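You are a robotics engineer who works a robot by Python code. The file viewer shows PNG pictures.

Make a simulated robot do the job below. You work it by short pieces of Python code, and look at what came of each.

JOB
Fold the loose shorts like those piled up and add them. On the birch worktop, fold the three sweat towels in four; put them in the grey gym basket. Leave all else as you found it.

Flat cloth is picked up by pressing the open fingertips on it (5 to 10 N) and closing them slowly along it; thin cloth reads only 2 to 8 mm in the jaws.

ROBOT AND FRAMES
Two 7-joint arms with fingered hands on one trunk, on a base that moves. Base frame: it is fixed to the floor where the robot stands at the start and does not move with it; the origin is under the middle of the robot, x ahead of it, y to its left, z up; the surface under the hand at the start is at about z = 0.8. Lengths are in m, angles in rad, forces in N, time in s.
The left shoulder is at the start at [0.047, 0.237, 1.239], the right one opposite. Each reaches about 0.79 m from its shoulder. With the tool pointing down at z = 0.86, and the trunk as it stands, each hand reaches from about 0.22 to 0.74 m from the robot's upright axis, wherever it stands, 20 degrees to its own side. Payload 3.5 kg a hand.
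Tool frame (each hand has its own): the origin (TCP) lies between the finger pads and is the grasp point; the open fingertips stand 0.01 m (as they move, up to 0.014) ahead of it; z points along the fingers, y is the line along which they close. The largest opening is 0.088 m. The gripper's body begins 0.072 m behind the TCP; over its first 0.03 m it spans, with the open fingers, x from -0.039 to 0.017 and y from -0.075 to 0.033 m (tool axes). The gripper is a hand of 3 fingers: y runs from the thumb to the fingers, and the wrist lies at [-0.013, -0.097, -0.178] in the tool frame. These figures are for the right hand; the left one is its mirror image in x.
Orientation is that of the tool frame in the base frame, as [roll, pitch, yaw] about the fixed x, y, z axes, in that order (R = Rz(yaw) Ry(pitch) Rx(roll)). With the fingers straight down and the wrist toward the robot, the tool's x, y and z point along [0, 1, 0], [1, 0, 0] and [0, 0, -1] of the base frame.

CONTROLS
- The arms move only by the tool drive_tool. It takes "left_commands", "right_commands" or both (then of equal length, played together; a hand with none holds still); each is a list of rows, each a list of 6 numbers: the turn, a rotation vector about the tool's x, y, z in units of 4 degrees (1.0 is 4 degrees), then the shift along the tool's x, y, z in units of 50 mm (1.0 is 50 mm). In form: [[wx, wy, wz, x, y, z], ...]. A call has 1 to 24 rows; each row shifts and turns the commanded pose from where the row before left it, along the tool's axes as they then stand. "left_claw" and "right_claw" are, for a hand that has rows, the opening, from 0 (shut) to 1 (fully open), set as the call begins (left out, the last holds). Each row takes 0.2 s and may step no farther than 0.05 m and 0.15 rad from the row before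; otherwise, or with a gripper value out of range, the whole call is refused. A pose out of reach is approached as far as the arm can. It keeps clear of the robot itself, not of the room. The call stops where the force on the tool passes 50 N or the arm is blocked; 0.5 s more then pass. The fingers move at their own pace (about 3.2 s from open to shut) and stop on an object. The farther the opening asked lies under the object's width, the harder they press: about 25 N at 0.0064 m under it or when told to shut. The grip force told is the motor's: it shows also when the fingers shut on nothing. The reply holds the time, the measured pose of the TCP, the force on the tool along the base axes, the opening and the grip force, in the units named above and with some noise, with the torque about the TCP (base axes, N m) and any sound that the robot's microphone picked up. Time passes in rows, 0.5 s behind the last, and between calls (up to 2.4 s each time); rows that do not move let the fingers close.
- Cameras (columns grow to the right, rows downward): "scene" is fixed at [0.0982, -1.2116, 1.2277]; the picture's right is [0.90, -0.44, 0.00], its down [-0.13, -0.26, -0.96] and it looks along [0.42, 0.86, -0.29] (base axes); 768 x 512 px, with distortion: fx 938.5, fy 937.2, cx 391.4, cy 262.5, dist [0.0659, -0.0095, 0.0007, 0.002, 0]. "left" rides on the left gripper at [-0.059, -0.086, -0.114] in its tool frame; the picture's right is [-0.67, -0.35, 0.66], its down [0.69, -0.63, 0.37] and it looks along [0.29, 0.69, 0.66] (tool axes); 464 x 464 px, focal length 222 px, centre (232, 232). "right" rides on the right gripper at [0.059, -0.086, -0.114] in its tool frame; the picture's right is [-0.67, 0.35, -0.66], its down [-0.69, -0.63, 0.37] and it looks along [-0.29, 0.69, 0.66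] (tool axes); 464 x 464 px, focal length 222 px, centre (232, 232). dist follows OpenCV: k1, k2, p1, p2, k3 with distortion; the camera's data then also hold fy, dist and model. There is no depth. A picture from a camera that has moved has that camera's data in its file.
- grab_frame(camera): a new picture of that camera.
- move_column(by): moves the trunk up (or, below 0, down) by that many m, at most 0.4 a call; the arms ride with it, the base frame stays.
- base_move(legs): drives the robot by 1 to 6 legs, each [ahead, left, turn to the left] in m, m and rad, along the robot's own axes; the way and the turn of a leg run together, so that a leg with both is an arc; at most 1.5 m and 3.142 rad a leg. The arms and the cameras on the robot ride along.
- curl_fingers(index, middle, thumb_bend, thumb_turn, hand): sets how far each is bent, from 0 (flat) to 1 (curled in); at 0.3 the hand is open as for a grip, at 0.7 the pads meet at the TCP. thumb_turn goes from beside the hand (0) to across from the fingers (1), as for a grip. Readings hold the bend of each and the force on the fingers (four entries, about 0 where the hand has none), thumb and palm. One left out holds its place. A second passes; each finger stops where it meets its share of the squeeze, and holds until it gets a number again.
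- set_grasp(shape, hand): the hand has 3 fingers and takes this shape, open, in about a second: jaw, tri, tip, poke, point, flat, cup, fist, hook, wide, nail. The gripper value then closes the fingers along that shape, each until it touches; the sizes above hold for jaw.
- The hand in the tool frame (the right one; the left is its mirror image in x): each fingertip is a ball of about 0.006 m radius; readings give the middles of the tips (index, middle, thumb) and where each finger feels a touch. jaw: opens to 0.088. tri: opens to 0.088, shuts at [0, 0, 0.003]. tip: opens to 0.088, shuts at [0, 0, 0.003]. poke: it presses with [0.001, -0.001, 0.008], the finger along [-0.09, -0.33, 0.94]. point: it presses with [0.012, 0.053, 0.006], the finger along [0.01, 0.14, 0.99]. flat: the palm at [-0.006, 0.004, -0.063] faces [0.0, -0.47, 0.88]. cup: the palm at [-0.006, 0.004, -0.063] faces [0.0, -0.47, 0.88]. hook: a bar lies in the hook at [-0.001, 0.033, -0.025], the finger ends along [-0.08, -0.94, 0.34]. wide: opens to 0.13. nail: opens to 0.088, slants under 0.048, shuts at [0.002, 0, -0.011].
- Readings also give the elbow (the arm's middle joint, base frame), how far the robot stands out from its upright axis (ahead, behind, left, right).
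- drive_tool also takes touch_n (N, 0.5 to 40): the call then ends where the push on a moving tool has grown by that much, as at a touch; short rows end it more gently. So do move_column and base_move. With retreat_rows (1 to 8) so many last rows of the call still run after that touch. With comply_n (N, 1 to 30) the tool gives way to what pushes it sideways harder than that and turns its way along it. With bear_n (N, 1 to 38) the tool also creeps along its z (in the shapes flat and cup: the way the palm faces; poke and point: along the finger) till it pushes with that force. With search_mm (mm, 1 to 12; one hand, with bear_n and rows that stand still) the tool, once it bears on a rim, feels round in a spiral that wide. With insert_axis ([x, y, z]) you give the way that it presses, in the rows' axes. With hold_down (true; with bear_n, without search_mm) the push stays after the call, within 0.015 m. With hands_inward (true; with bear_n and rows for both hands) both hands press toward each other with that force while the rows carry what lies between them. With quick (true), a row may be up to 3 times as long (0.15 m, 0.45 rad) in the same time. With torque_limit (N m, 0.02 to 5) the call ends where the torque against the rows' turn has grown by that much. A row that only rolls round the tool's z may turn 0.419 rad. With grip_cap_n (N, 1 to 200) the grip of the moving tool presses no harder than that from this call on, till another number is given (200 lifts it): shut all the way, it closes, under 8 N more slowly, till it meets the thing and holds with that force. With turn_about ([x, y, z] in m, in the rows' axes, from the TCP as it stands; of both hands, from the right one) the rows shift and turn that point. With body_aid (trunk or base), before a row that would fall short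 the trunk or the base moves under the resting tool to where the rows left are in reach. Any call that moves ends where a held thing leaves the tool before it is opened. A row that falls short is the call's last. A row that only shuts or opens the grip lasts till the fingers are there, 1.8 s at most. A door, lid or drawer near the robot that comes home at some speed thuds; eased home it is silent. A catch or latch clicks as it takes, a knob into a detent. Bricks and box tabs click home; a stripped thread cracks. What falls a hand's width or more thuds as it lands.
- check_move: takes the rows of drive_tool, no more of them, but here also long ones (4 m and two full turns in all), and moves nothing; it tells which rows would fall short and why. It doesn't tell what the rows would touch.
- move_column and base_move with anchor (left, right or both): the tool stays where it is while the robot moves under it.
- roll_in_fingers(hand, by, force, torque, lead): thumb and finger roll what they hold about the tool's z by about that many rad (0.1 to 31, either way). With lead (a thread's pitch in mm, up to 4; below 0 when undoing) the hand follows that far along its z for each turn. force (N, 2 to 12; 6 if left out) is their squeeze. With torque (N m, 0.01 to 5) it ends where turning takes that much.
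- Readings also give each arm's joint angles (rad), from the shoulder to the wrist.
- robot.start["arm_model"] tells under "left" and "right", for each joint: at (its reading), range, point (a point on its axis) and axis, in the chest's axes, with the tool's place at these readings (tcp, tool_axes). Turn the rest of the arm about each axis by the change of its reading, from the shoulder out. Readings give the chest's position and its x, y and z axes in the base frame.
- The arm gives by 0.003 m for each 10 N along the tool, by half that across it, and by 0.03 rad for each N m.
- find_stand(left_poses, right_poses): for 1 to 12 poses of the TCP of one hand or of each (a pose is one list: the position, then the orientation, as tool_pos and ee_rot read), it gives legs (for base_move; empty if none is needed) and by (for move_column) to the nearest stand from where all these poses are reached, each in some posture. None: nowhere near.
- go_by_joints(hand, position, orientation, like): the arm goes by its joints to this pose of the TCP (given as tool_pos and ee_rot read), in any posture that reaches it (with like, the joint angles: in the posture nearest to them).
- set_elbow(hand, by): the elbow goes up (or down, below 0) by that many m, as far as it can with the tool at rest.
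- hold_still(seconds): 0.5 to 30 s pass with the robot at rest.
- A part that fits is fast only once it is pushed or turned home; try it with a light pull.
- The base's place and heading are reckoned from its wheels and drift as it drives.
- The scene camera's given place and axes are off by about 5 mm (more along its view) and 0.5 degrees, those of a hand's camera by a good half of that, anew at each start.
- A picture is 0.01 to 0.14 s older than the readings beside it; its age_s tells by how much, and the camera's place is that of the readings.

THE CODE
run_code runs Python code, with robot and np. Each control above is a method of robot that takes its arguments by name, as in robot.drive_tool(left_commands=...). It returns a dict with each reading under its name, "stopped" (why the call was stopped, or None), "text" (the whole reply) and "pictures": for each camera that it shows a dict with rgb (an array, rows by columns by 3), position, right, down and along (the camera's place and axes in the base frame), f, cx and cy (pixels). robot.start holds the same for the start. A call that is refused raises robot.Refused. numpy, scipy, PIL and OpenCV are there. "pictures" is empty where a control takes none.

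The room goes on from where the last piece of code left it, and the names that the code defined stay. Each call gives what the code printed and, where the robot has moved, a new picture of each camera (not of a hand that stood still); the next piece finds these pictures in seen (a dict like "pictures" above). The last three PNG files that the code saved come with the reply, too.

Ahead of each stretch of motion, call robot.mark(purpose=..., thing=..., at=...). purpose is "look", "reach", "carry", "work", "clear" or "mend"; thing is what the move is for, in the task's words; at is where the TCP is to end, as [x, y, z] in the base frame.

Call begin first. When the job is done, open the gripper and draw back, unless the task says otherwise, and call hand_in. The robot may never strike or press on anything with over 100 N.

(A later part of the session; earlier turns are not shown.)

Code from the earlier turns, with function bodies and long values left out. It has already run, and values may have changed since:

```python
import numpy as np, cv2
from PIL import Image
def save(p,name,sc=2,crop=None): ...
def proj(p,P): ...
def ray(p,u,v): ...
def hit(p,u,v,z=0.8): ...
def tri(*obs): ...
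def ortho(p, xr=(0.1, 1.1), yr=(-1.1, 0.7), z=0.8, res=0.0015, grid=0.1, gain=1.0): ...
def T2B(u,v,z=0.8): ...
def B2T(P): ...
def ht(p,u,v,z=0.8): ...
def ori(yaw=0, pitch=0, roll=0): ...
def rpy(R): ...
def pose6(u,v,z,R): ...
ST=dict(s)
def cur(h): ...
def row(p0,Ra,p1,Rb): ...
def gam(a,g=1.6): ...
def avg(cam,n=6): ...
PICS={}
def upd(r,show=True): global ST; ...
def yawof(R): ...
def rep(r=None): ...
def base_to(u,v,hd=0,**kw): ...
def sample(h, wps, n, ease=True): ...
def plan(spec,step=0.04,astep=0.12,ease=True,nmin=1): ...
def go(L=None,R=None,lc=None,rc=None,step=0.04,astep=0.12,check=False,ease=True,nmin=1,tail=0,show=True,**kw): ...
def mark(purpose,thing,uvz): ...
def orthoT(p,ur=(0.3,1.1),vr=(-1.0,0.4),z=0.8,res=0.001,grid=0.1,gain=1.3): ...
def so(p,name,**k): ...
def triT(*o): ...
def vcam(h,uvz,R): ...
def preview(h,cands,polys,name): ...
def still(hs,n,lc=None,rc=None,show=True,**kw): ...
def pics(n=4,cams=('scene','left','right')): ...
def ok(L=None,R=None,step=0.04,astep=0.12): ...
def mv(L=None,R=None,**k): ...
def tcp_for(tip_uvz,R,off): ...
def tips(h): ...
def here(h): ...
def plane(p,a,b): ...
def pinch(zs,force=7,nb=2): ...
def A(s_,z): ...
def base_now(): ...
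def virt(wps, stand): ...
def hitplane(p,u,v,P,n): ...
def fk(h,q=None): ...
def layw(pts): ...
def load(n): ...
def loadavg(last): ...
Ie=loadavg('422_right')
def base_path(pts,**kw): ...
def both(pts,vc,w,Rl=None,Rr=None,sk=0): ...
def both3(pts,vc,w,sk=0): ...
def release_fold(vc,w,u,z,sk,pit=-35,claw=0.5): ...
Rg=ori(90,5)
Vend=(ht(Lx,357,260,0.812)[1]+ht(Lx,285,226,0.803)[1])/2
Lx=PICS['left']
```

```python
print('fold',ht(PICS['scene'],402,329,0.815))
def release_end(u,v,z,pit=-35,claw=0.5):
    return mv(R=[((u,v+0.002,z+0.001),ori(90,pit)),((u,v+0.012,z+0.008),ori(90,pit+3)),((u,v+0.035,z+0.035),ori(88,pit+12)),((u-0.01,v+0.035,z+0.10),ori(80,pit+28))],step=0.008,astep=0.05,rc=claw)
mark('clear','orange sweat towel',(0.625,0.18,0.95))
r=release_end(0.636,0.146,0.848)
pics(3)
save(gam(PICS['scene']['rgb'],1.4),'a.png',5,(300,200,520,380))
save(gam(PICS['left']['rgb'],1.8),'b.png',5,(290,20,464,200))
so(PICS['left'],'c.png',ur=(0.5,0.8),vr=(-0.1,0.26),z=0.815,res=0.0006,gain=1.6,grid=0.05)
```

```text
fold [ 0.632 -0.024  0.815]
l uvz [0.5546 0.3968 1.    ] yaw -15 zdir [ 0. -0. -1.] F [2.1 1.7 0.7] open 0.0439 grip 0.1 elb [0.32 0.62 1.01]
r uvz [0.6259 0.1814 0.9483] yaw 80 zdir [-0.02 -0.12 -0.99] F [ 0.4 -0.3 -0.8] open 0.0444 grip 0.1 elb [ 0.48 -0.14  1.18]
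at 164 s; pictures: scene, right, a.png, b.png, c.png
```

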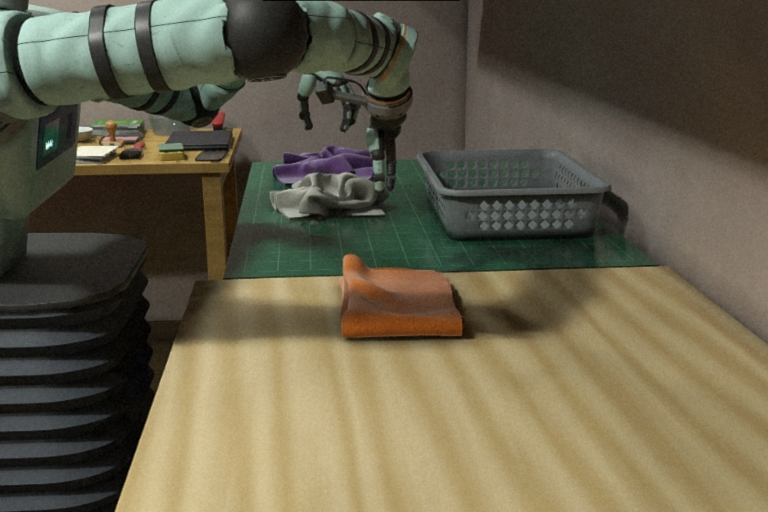

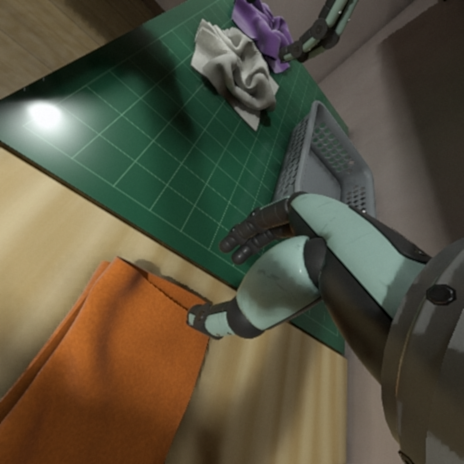

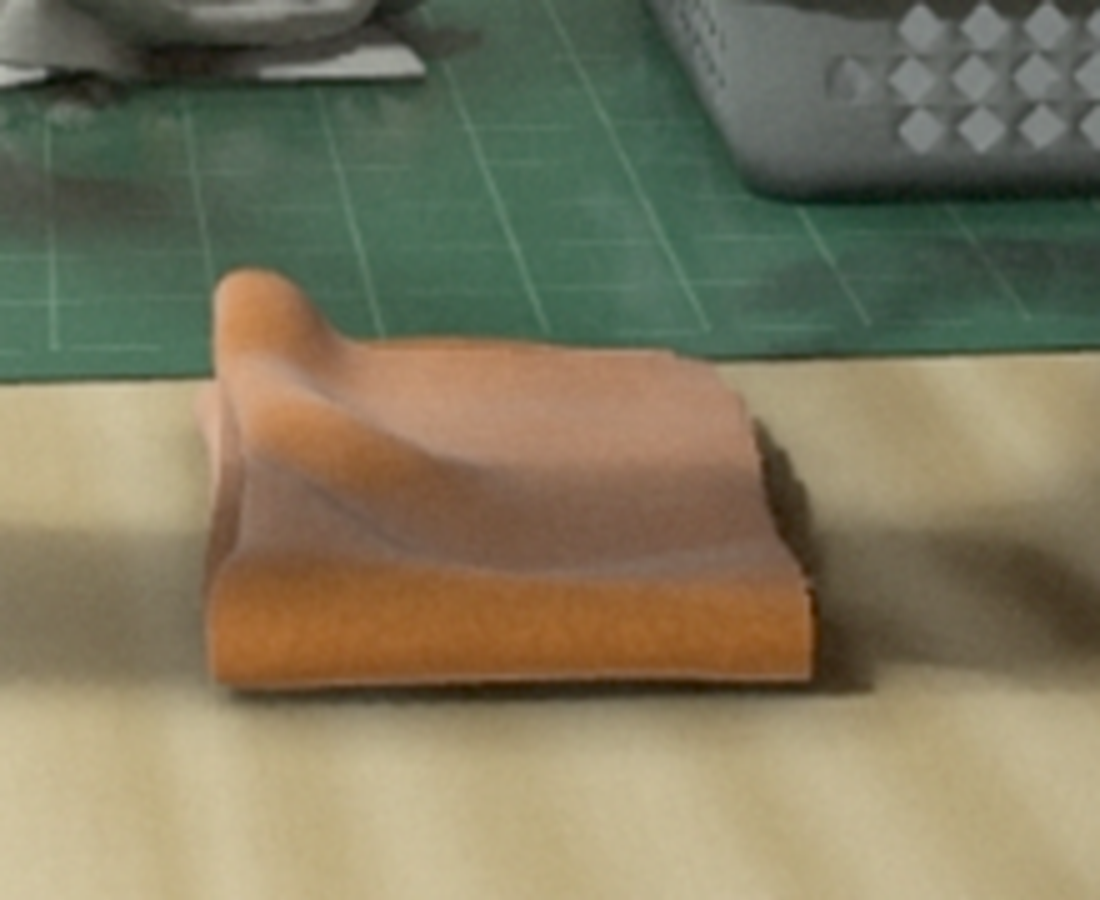

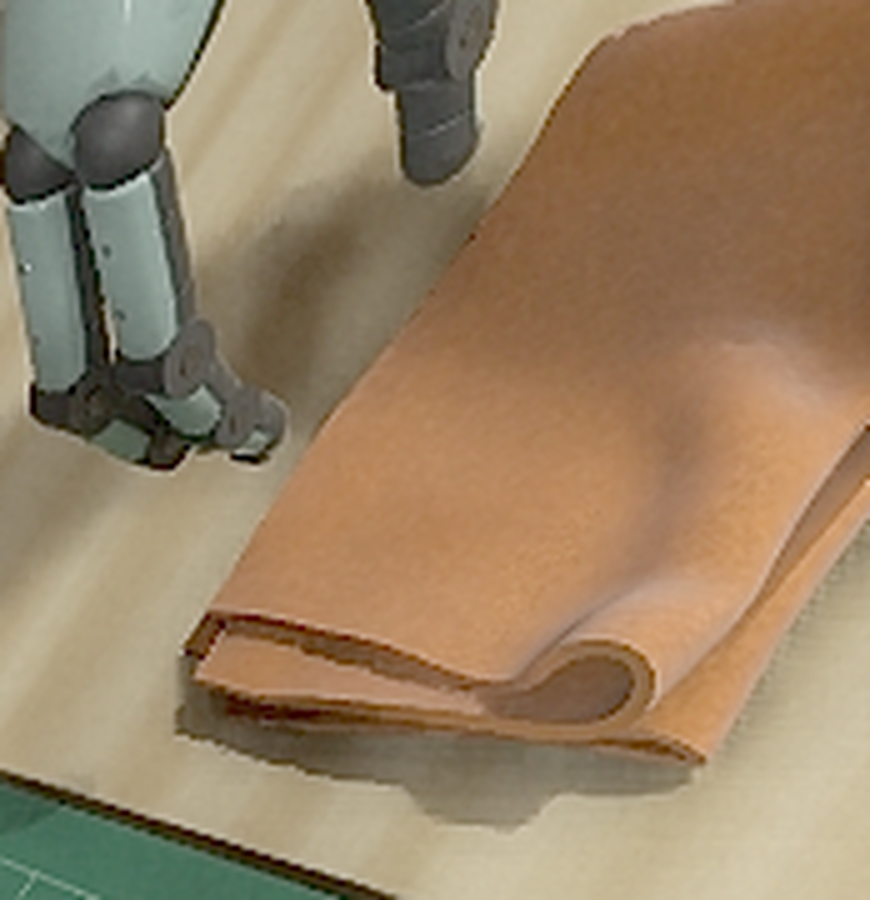

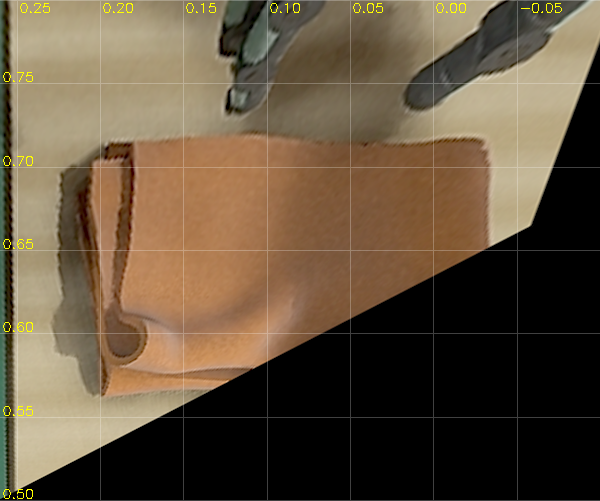

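```python
Il=loadavg('422_left')
save(gam(Il['rgb'],2),'a.png',8,(180,95,290,195));save(gam(Ie['rgb'],1.8),'b.png',8,(170,70,270,195));save(gam(PICS['scene']['rgb'],1.5),'c.png',5,(405,135,635,250))
```

```text
at 164 s; pictures: a.png, b.png, c.png
```

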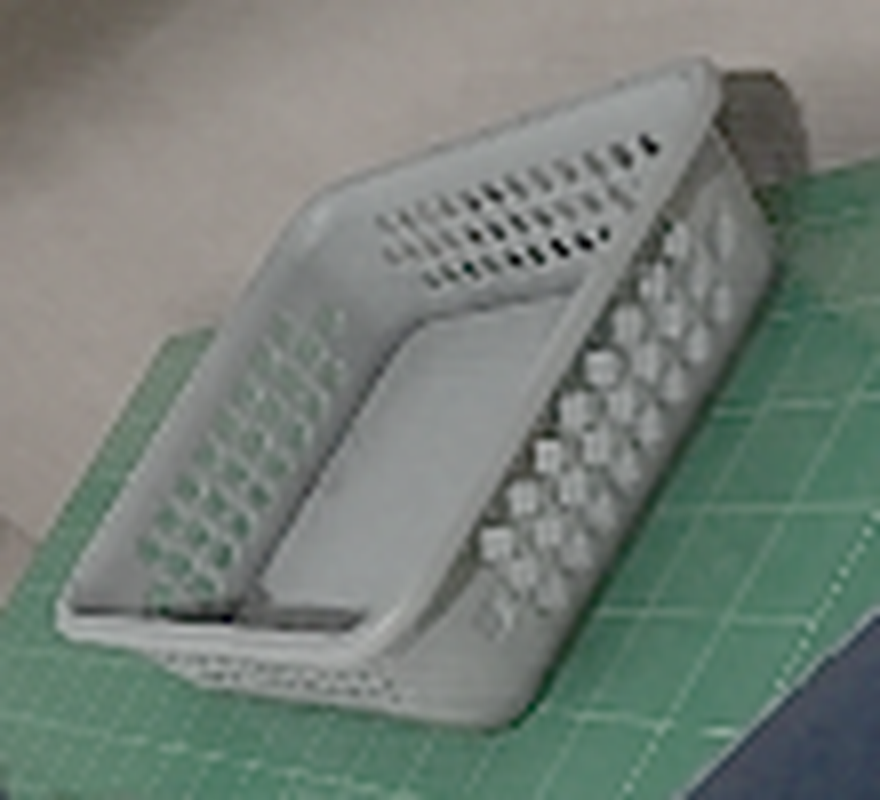

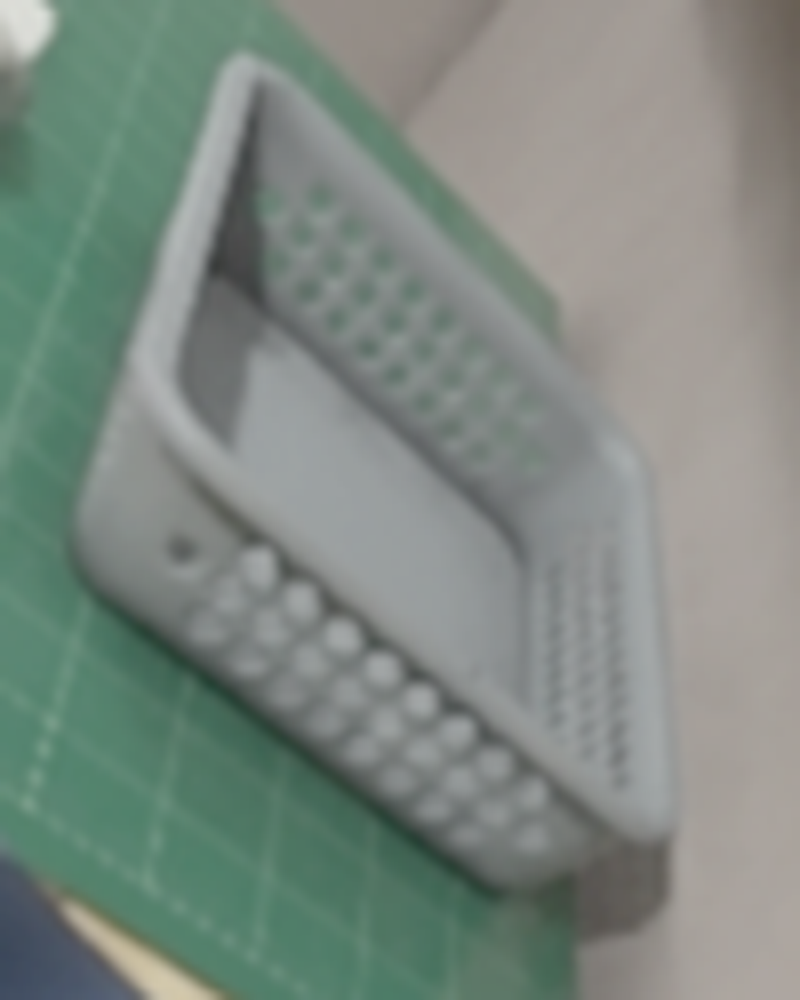

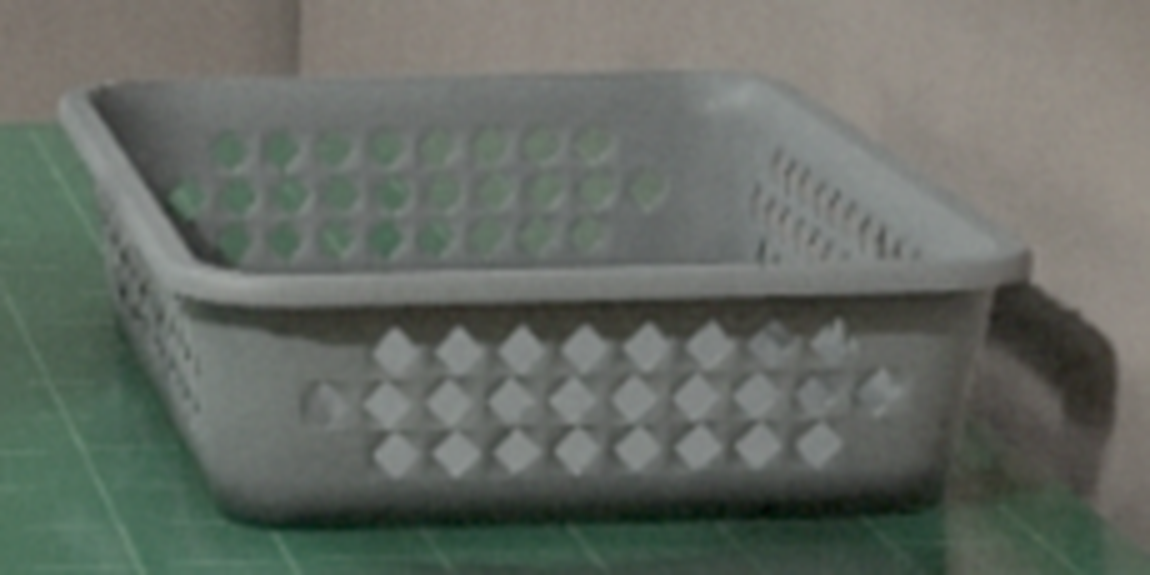

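```python
Sx=PICS['scene']
def a_(x,y): return (180+x/8,95+y/8)
def b_(x,y): return (170+x/8,70+y/8)
def c_(x,y): return (405+x/5,135+y/5)
print('NR',triT((Il,*a_(385,650)),(Ie,*b_(150,400)),(Sx,*c_(185,282))))
print('FR',triT((Il,*a_(710,62)),(Ie,*b_(665,830)),(Sx,*c_(1022,258))))
print('NL',triT((Il,*a_(60,615)),(Ie,*b_(240,58)),(Sx,*c_(72,92))))
print('FL',triT((Il,*a_(325,195)),(Ie,*b_(635,455)),(Sx,*c_(755,76))))
kw2=dict(ur=(0.68,1.12),vr=(0.3,0.85),z=0.885,res=0.001,gain=1.6,grid=0.05)
Image.fromarray(np.hstack([orthoT(p,**kw2) for p in (Il,Ie)])).save('a.png')
kw2['z']=0.805
Image.fromarray(np.hstack([orthoT(p,**kw2) for p in (Il,Ie)])).save('b.png')
```

```text
NR (array([0.7396, 0.3326, 0.9083]), [0.0015, 0.0052, 0.0039])
FR (array([1.0152, 0.3674, 0.8977]), [0.0035, 0.003, 0.0055])
NL (array([0.7418, 0.6364, 0.915 ]), [0.003, 0.0042, 0.002])
FL (array([1.0017, 0.6469, 0.9105]), [0.0025, 0.003, 0.0055])
at 164 s; pictures: a.png, b.png
```

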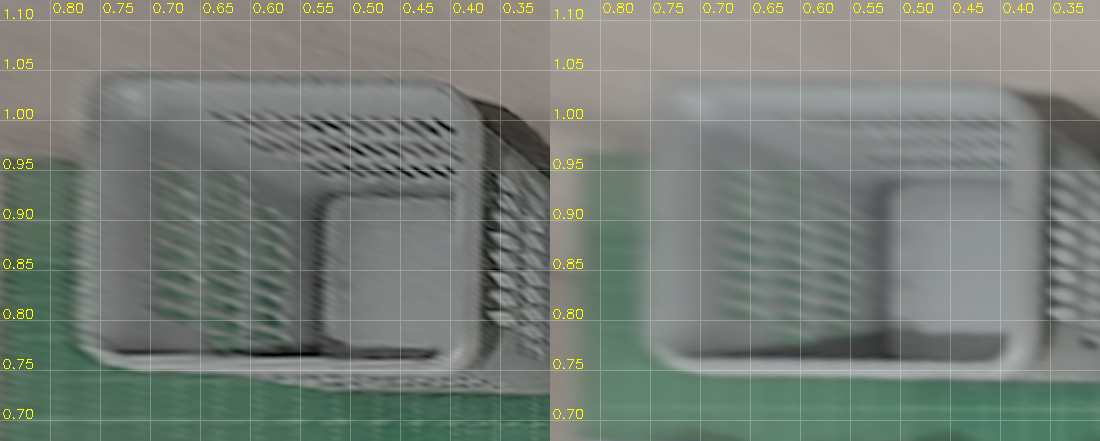

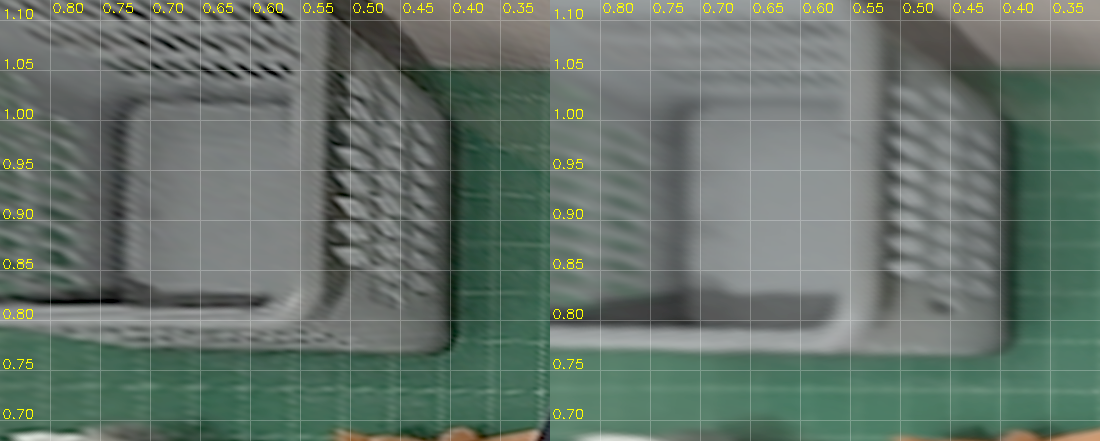

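```python
RLg,RRg=ori(-6,7),ori(6,7)
mark('reach','folded orange towel',(0.586,-0.003,0.816))
r=mv(L=[((0.56,0.35,0.985),ori(-12,2)),((0.578,0.22,0.93),ori(-8,5)),((0.586,0.172,0.87),RLg)],R=[((0.61,0.08,0.95),ori(48,0)),((0.59,0.01,0.91),ori(14,5)),((0.586,-0.003,0.87),RRg)],lc=0.58,rc=0.58)
pics(3)
kw=dict(ur=(0.5,0.8),vr=(-0.1,0.26),z=0.81,res=0.0006,gain=1.6,grid=0.05)
Image.fromarray(np.hstack([orthoT(PICS['left'],**kw),orthoT(PICS['right'],**kw)])).save('b.png')
print(tips('left'),tips('right'))
```

```text
l uvz [0.5864 0.172  0.8698] yaw -6 zdir [ 0.12 -0.01 -0.99] F [1.4 1.2 1.5] open 0.0494 grip 0.1 elb [0.41 0.46 0.94]
r uvz [ 0.5862 -0.0034  0.8689] yaw 6 zdir [ 0.12  0.02 -0.99] F [-0.7 -0.1  1.9] open 0.0502 grip 0.0 elb [ 0.42 -0.28  1.16]
[[0.6172 0.1631 0.8702]
 [0.6192 0.1774 0.8707]
 [0.555  0.1758 0.8638]] [[ 0.6173  0.0051  0.8687]
 [ 0.6182 -0.0083  0.8703]
 [ 0.5546 -0.0067  0.863 ]]
at 167 s; pictures: scene, right, left, b.png
```

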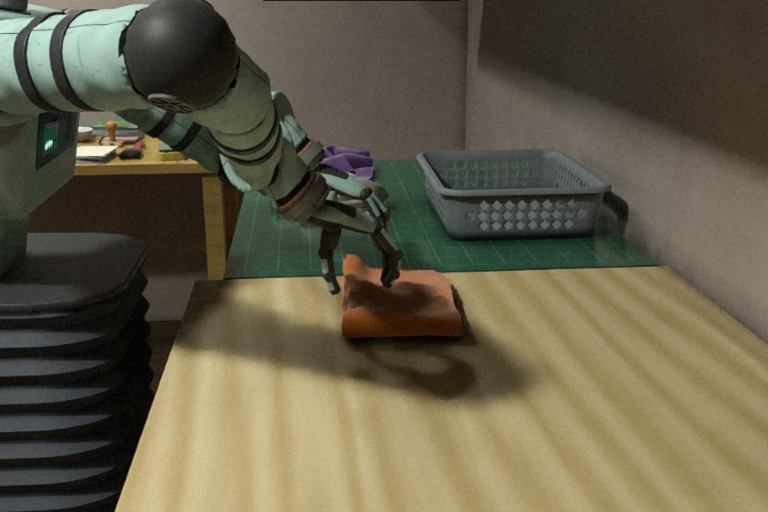

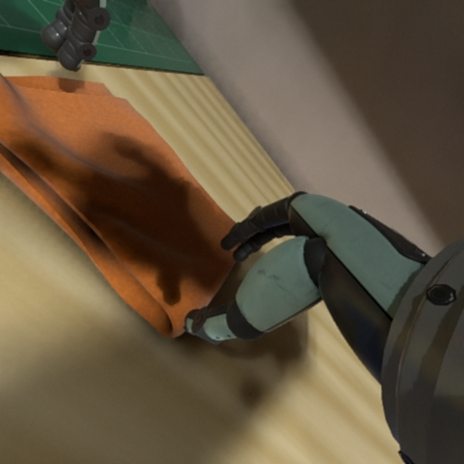

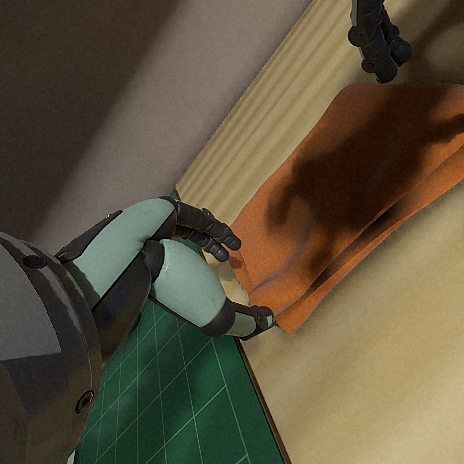

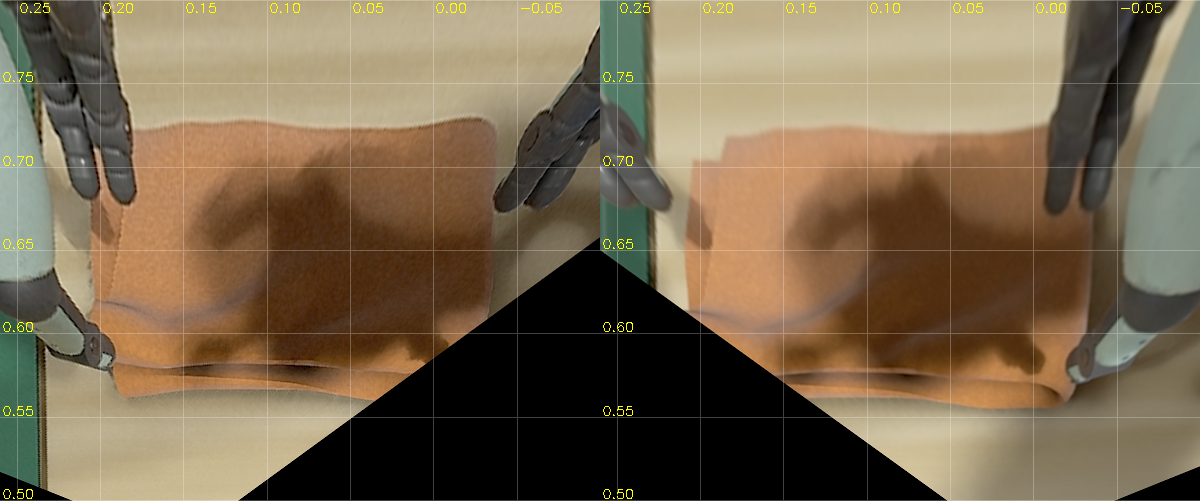

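```python
pinch({'left':(0.587,0.165,0.8155),'right':(0.581,-0.005,0.8155)})
pics(2)
save(gam(PICS['left']['rgb'],1.9),'b.png',3,(160,60,464,360))
save(gam(PICS['right']['rgb'],1.7),'c.png',3,(0,60,304,360))
```

```text
fz [7.4, 5.8] [np.float64(0.817), np.float64(0.8173)]
l uvz [0.5868 0.1658 0.8185] yaw -6 zdir [ 0.13 -0.02 -0.99] F [0.5 3.1 6.6] open 0.011 grip 24.7 elb [0.4  0.46 0.92]
r uvz [ 0.5803 -0.0044  0.821 ] yaw 6 zdir [ 0.13  0.02 -0.99] F [2.7 2.2 7.5] open 0.0065 grip 25.0 elb [ 0.43 -0.28  1.13]
t 172.7
at 173 s; pictures: scene, right, left, b.png, c.png
```

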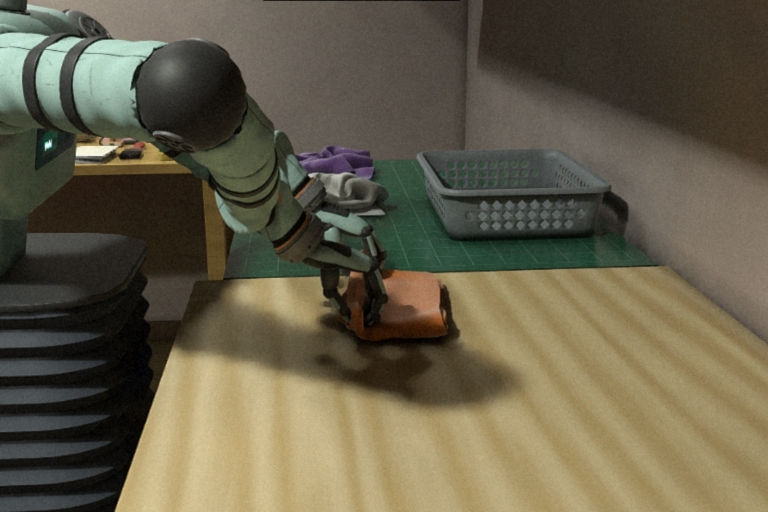

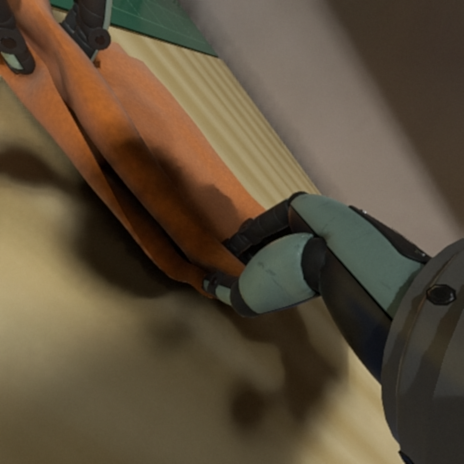

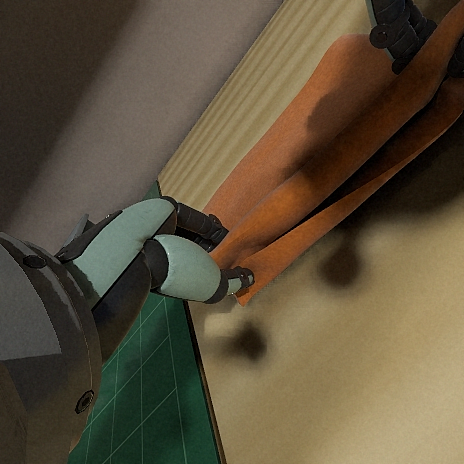

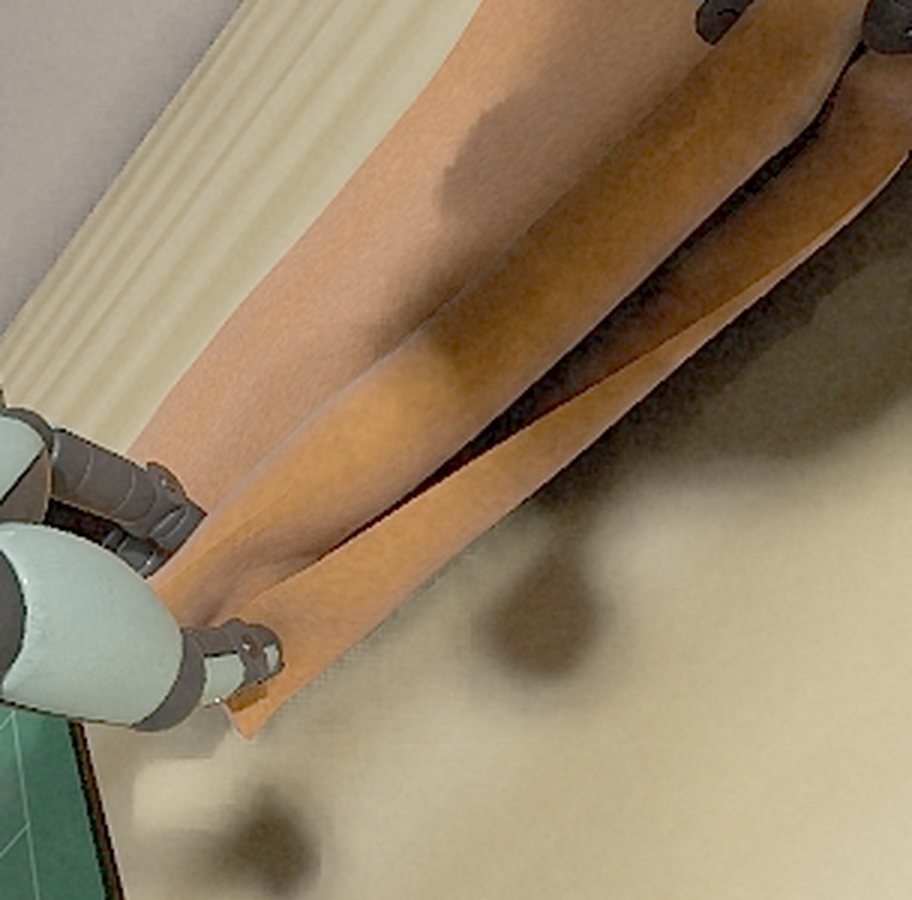

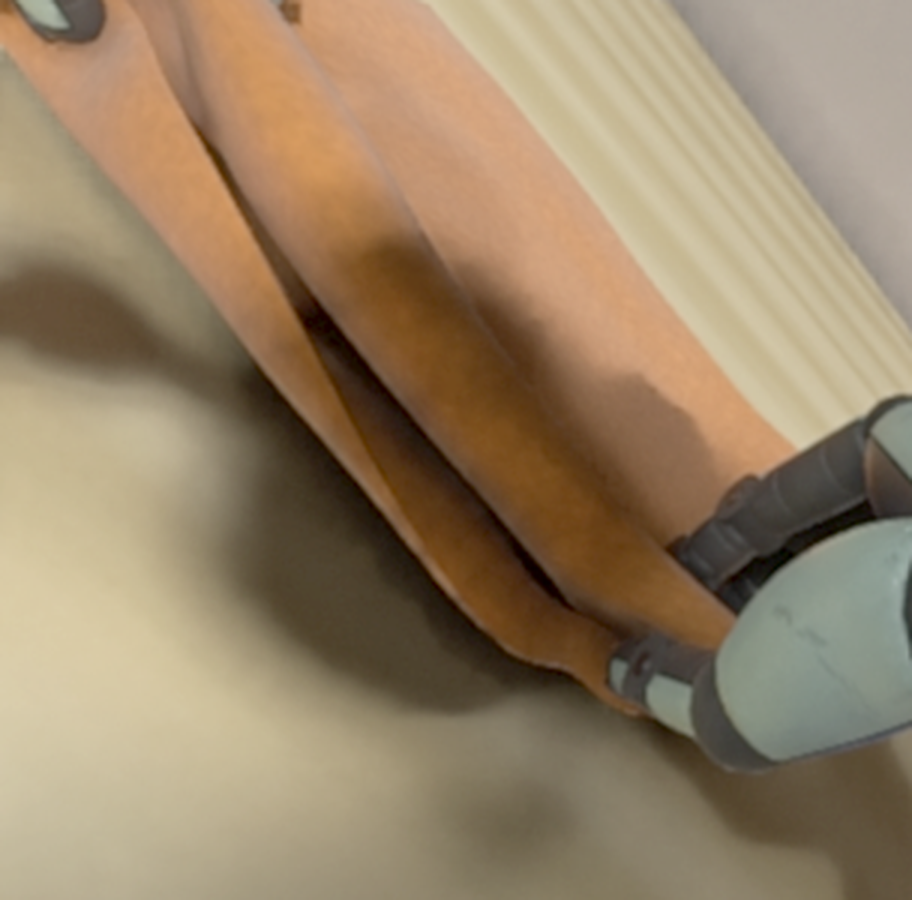

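```python
pL,pR=here('left'),here('right')
mark('carry','folded orange towel',pR+(0.08,0,0.21))
r=mv(L=[(pL+(0.005,0,0.04),RLg),(pL+(0.04,0,0.12),ori(-6,12)),((0.66,pL[1],1.03),ori(-6,15))],R=[(pR+(0.005,0,0.04),RRg),(pR+(0.04,0,0.12),ori(6,12)),((0.655,pR[1],1.03),ori(6,15))],step=0.025)
pics(2)
save(gam(PICS['scene']['rgb'],1.5),'a.png',5,(330,90,530,290))
```

```text
l uvz [0.6606 0.1645 1.0269] yaw -6 zdir [ 0.26 -0.02 -0.97] F [-0.1  1.6  0.7] open 0.0108 grip 24.5 elb [0.47 0.43 1.02]
r uvz [ 0.6565 -0.0049  1.0268] yaw 6 zdir [ 0.25  0.02 -0.97] F [ 0.6 -0.2  1. ] open 0.006 grip 25.0 elb [ 0.4  -0.28  1.24]
at 176 s; pictures: scene, right, left, a.png
```

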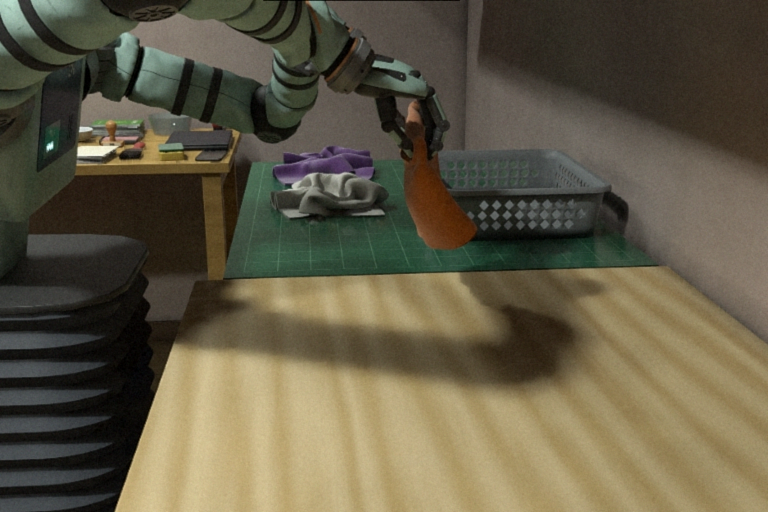

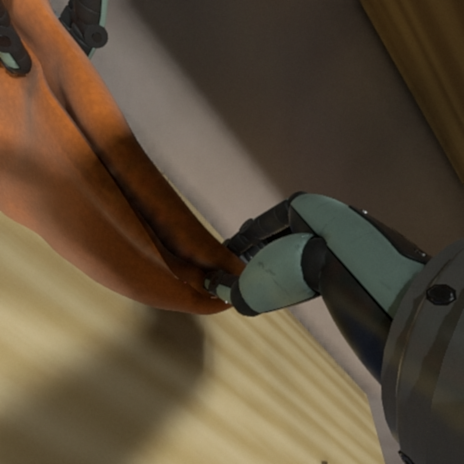

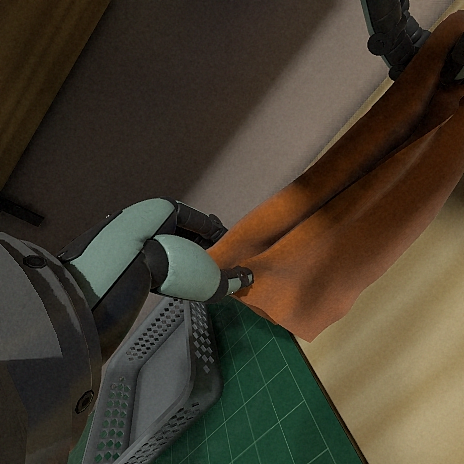

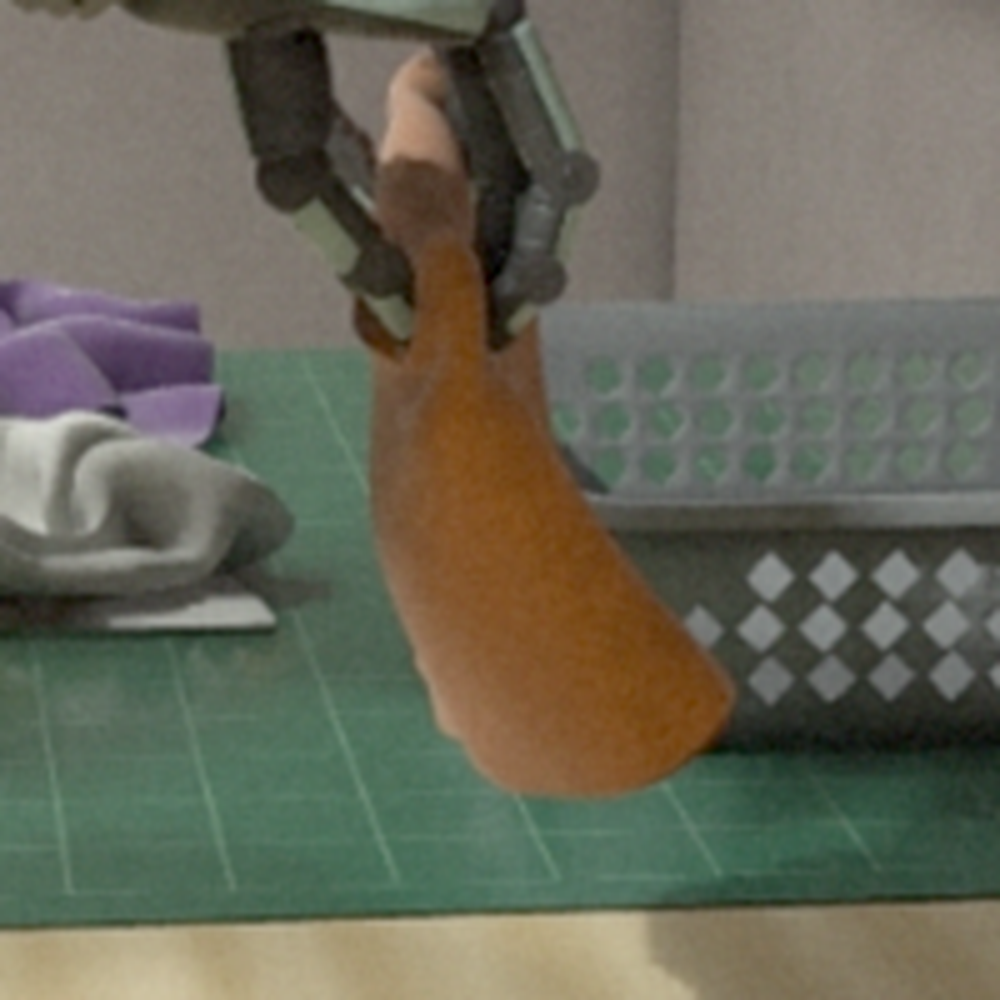

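```python
I24=loadavg('173_left'); print('leg foot',ht(I24,345,333,0.0),ht(I24,187,452,0.0))
sepB=np.linalg.norm((here('left')-here('right'))[:2]); print(sepB)
def bask(pts,vc,sk=0.003): return dict(L=[((u+sk,vc+sepB/2,z),ori(-6,p)) for u,z,p in pts],R=[((u-sk,vc-sepB/2,z),ori(6,p)) for u,z,p in pts])
mark('carry','folded orange towel',(0.86,0.48,0.83))
r=base_path([(0.12,0.575,0)])
r=upd(robot.move_column(by=-0.075,anchor='both'))
print(B2T(ST['chest position']),ST['trunk travel left (down, up)'])
pics(2)
path=[(0.84,1.035,20),(0.925,0.985,25),(0.925,0.92,22),(0.89,0.87,12),(0.862,0.832,4)]
print(ok(**bask(path,0.565)))
```

```text
leg foot [0.434 0.253 0.   ] [0.393 1.286 0.   ]
0.1693768874433581
l uvz [0.6805 0.6091 1.0273] yaw -6 zdir [ 0.25 -0.02 -0.97] F [0.6 1.2 1. ] open 0.0108 grip 25.6 elb [0.49 0.87 1.02]
r uvz [0.6763 0.4403 1.0268] yaw 6 zdir [ 0.25  0.02 -0.97] F [ 0.9 -1.2  1.3] open 0.006 grip 24.4 elb [0.42 0.16 1.24]
base [ 0.123  0.578 -0.283]
l uvz [0.6803 0.6085 1.0283] yaw -6 zdir [ 0.25 -0.02 -0.97] F [0.7 0.3 1.7] open 0.0108 grip 25.1 elb [0.54 0.86 1.  ]
r uvz [0.6758 0.4394 1.0278] yaw 6 zdir [ 0.25  0.02 -0.97] F [1.1 0.8 0. ] open 0.006 grip 24.6 elb [0.42 0.15 1.18]
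[0.18327684 0.57942817 1.0309    ] [-0.118, 0.336]
True
at 182 s; pictures: scene, right, left
```

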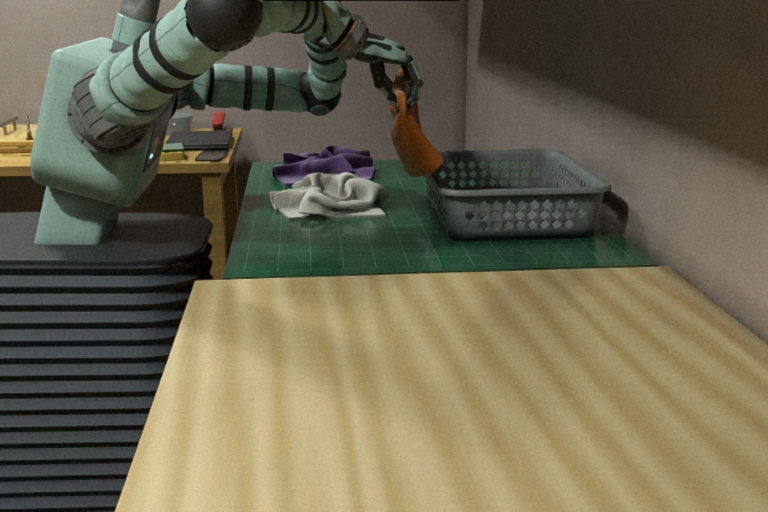

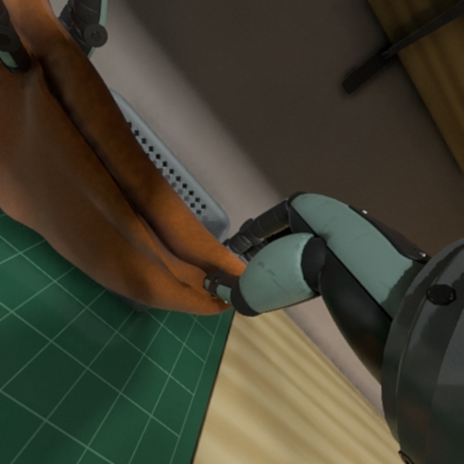

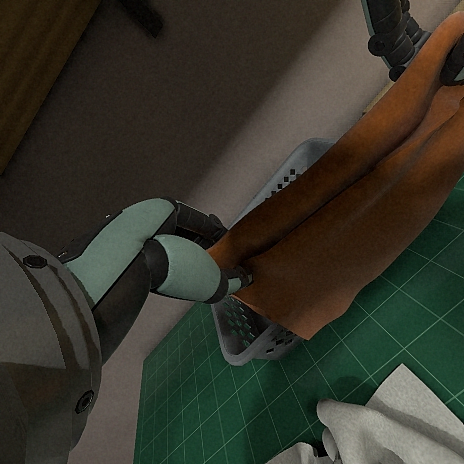

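```python
print('rim NL',ht(PICS['left'],229,367,0.89),'FR',ht(PICS['right'],229,222,0.89),ht(PICS['left'],318,138,0.89))
r=mv(**bask([(0.80,1.04,19),(0.90,1.01,24),(0.925,0.935,23)],0.565),step=0.03)
pics(2)
save(gam(PICS['scene']['rgb'],1.5),'a.png',4,(380,70,640,260))
kw=dict(ur=(0.7,1.08),vr=(0.33,0.82),z=0.805,res=0.0008,gain=1.8,grid=0.05)
Image.fromarray(np.hstack([orthoT(PICS['left'],**kw),orthoT(PICS['right'],**kw)])).save('b.png')
```

```text
rim NL [0.742 0.756 0.89 ] FR [0.999 0.407 0.89 ] [0.976 0.403 0.89 ]
l uvz [0.9289 0.6492 0.9343] yaw -6 zdir [ 0.39 -0.04 -0.92] F [0.  0.2 0.5] open 0.0106 grip 24.8 elb [0.54 0.83 0.97]
r uvz [0.922  0.4803 0.9338] yaw 6 zdir [ 0.39  0.04 -0.92] F [2.5 0.7 0.7] open 0.0058 grip 25.4 elb [0.53 0.28 1.08]
at 188 s; pictures: scene, right, left, a.png, b.png
```

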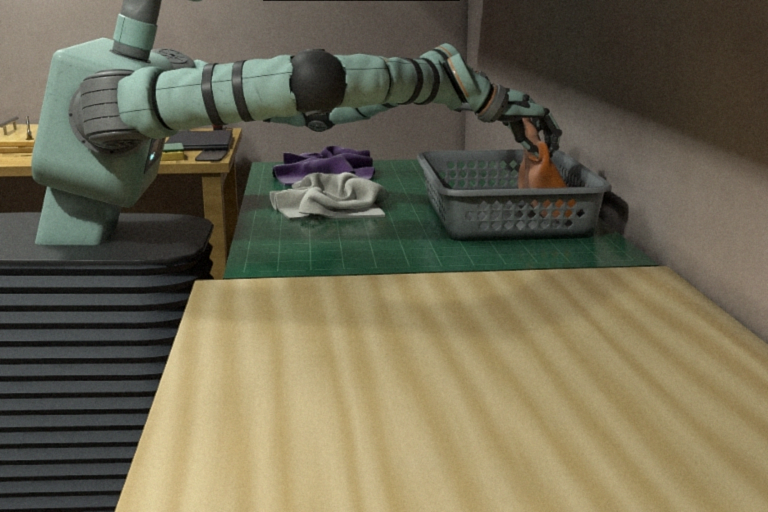

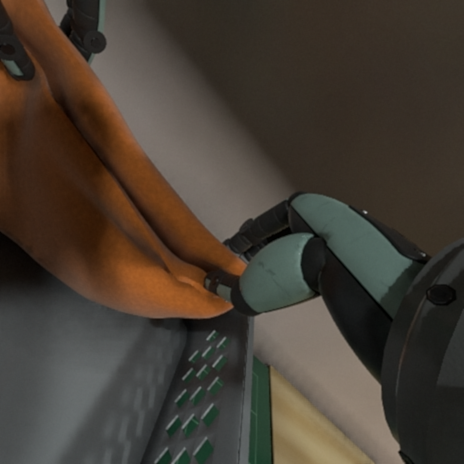

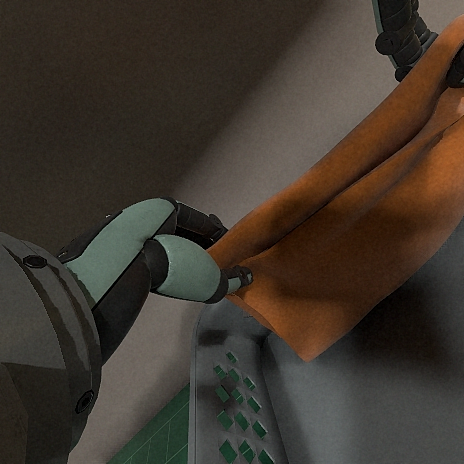

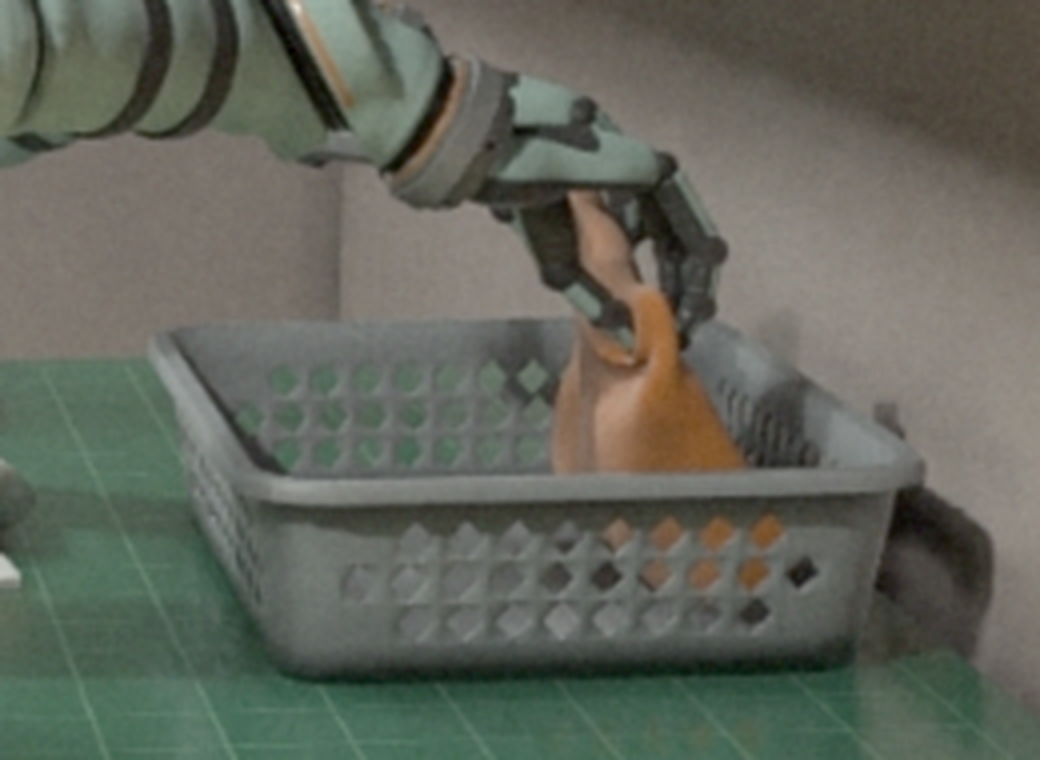

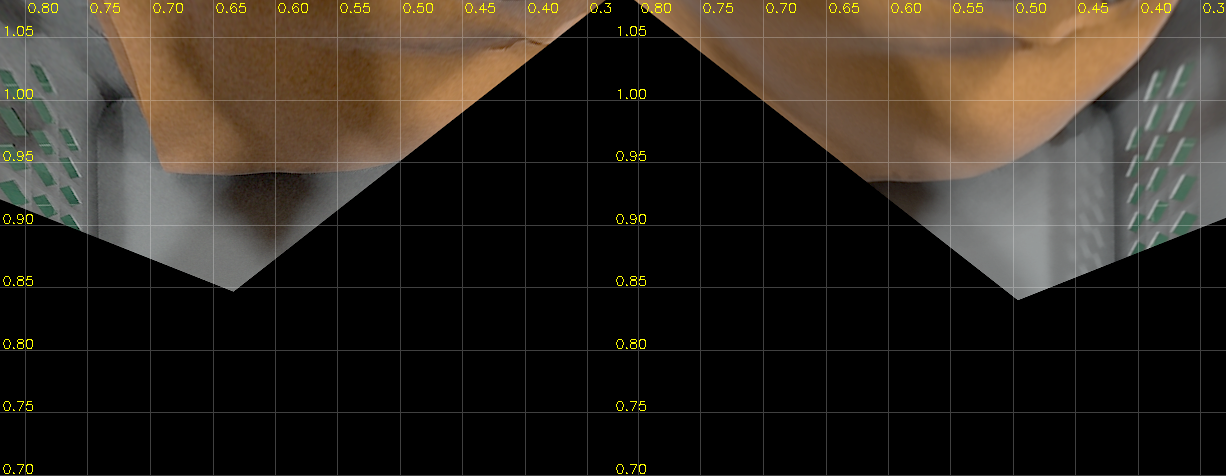

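```python
r=mv(**bask([(0.912,0.912,20),(0.882,0.872,12),(0.852,0.834,5)],0.573),step=0.015)
pics(2)
save(gam(PICS['scene']['rgb'],1.5),'a.png',4,(380,70,640,260))
save(gam(PICS['left']['rgb'],2),'b.png',2);save(gam(PICS['right']['rgb'],2),'c.png',2)
```

```text
l uvz [0.8545 0.6576 0.8343] yaw -6 zdir [ 0.09 -0.01 -1.  ] F [0.  1.1 2.5] open 0.0101 grip 24.7 elb [0.52 0.85 0.92]
r uvz [0.8487 0.4883 0.8349] yaw 6 zdir [ 0.08  0.   -1.  ] F [ 2.3 -1.9  2.4] open 0.0055 grip 25.0 elb [0.53 0.27 1.06]
at 190 s; pictures: scene, right, left, a.png, b.png, c.png
```

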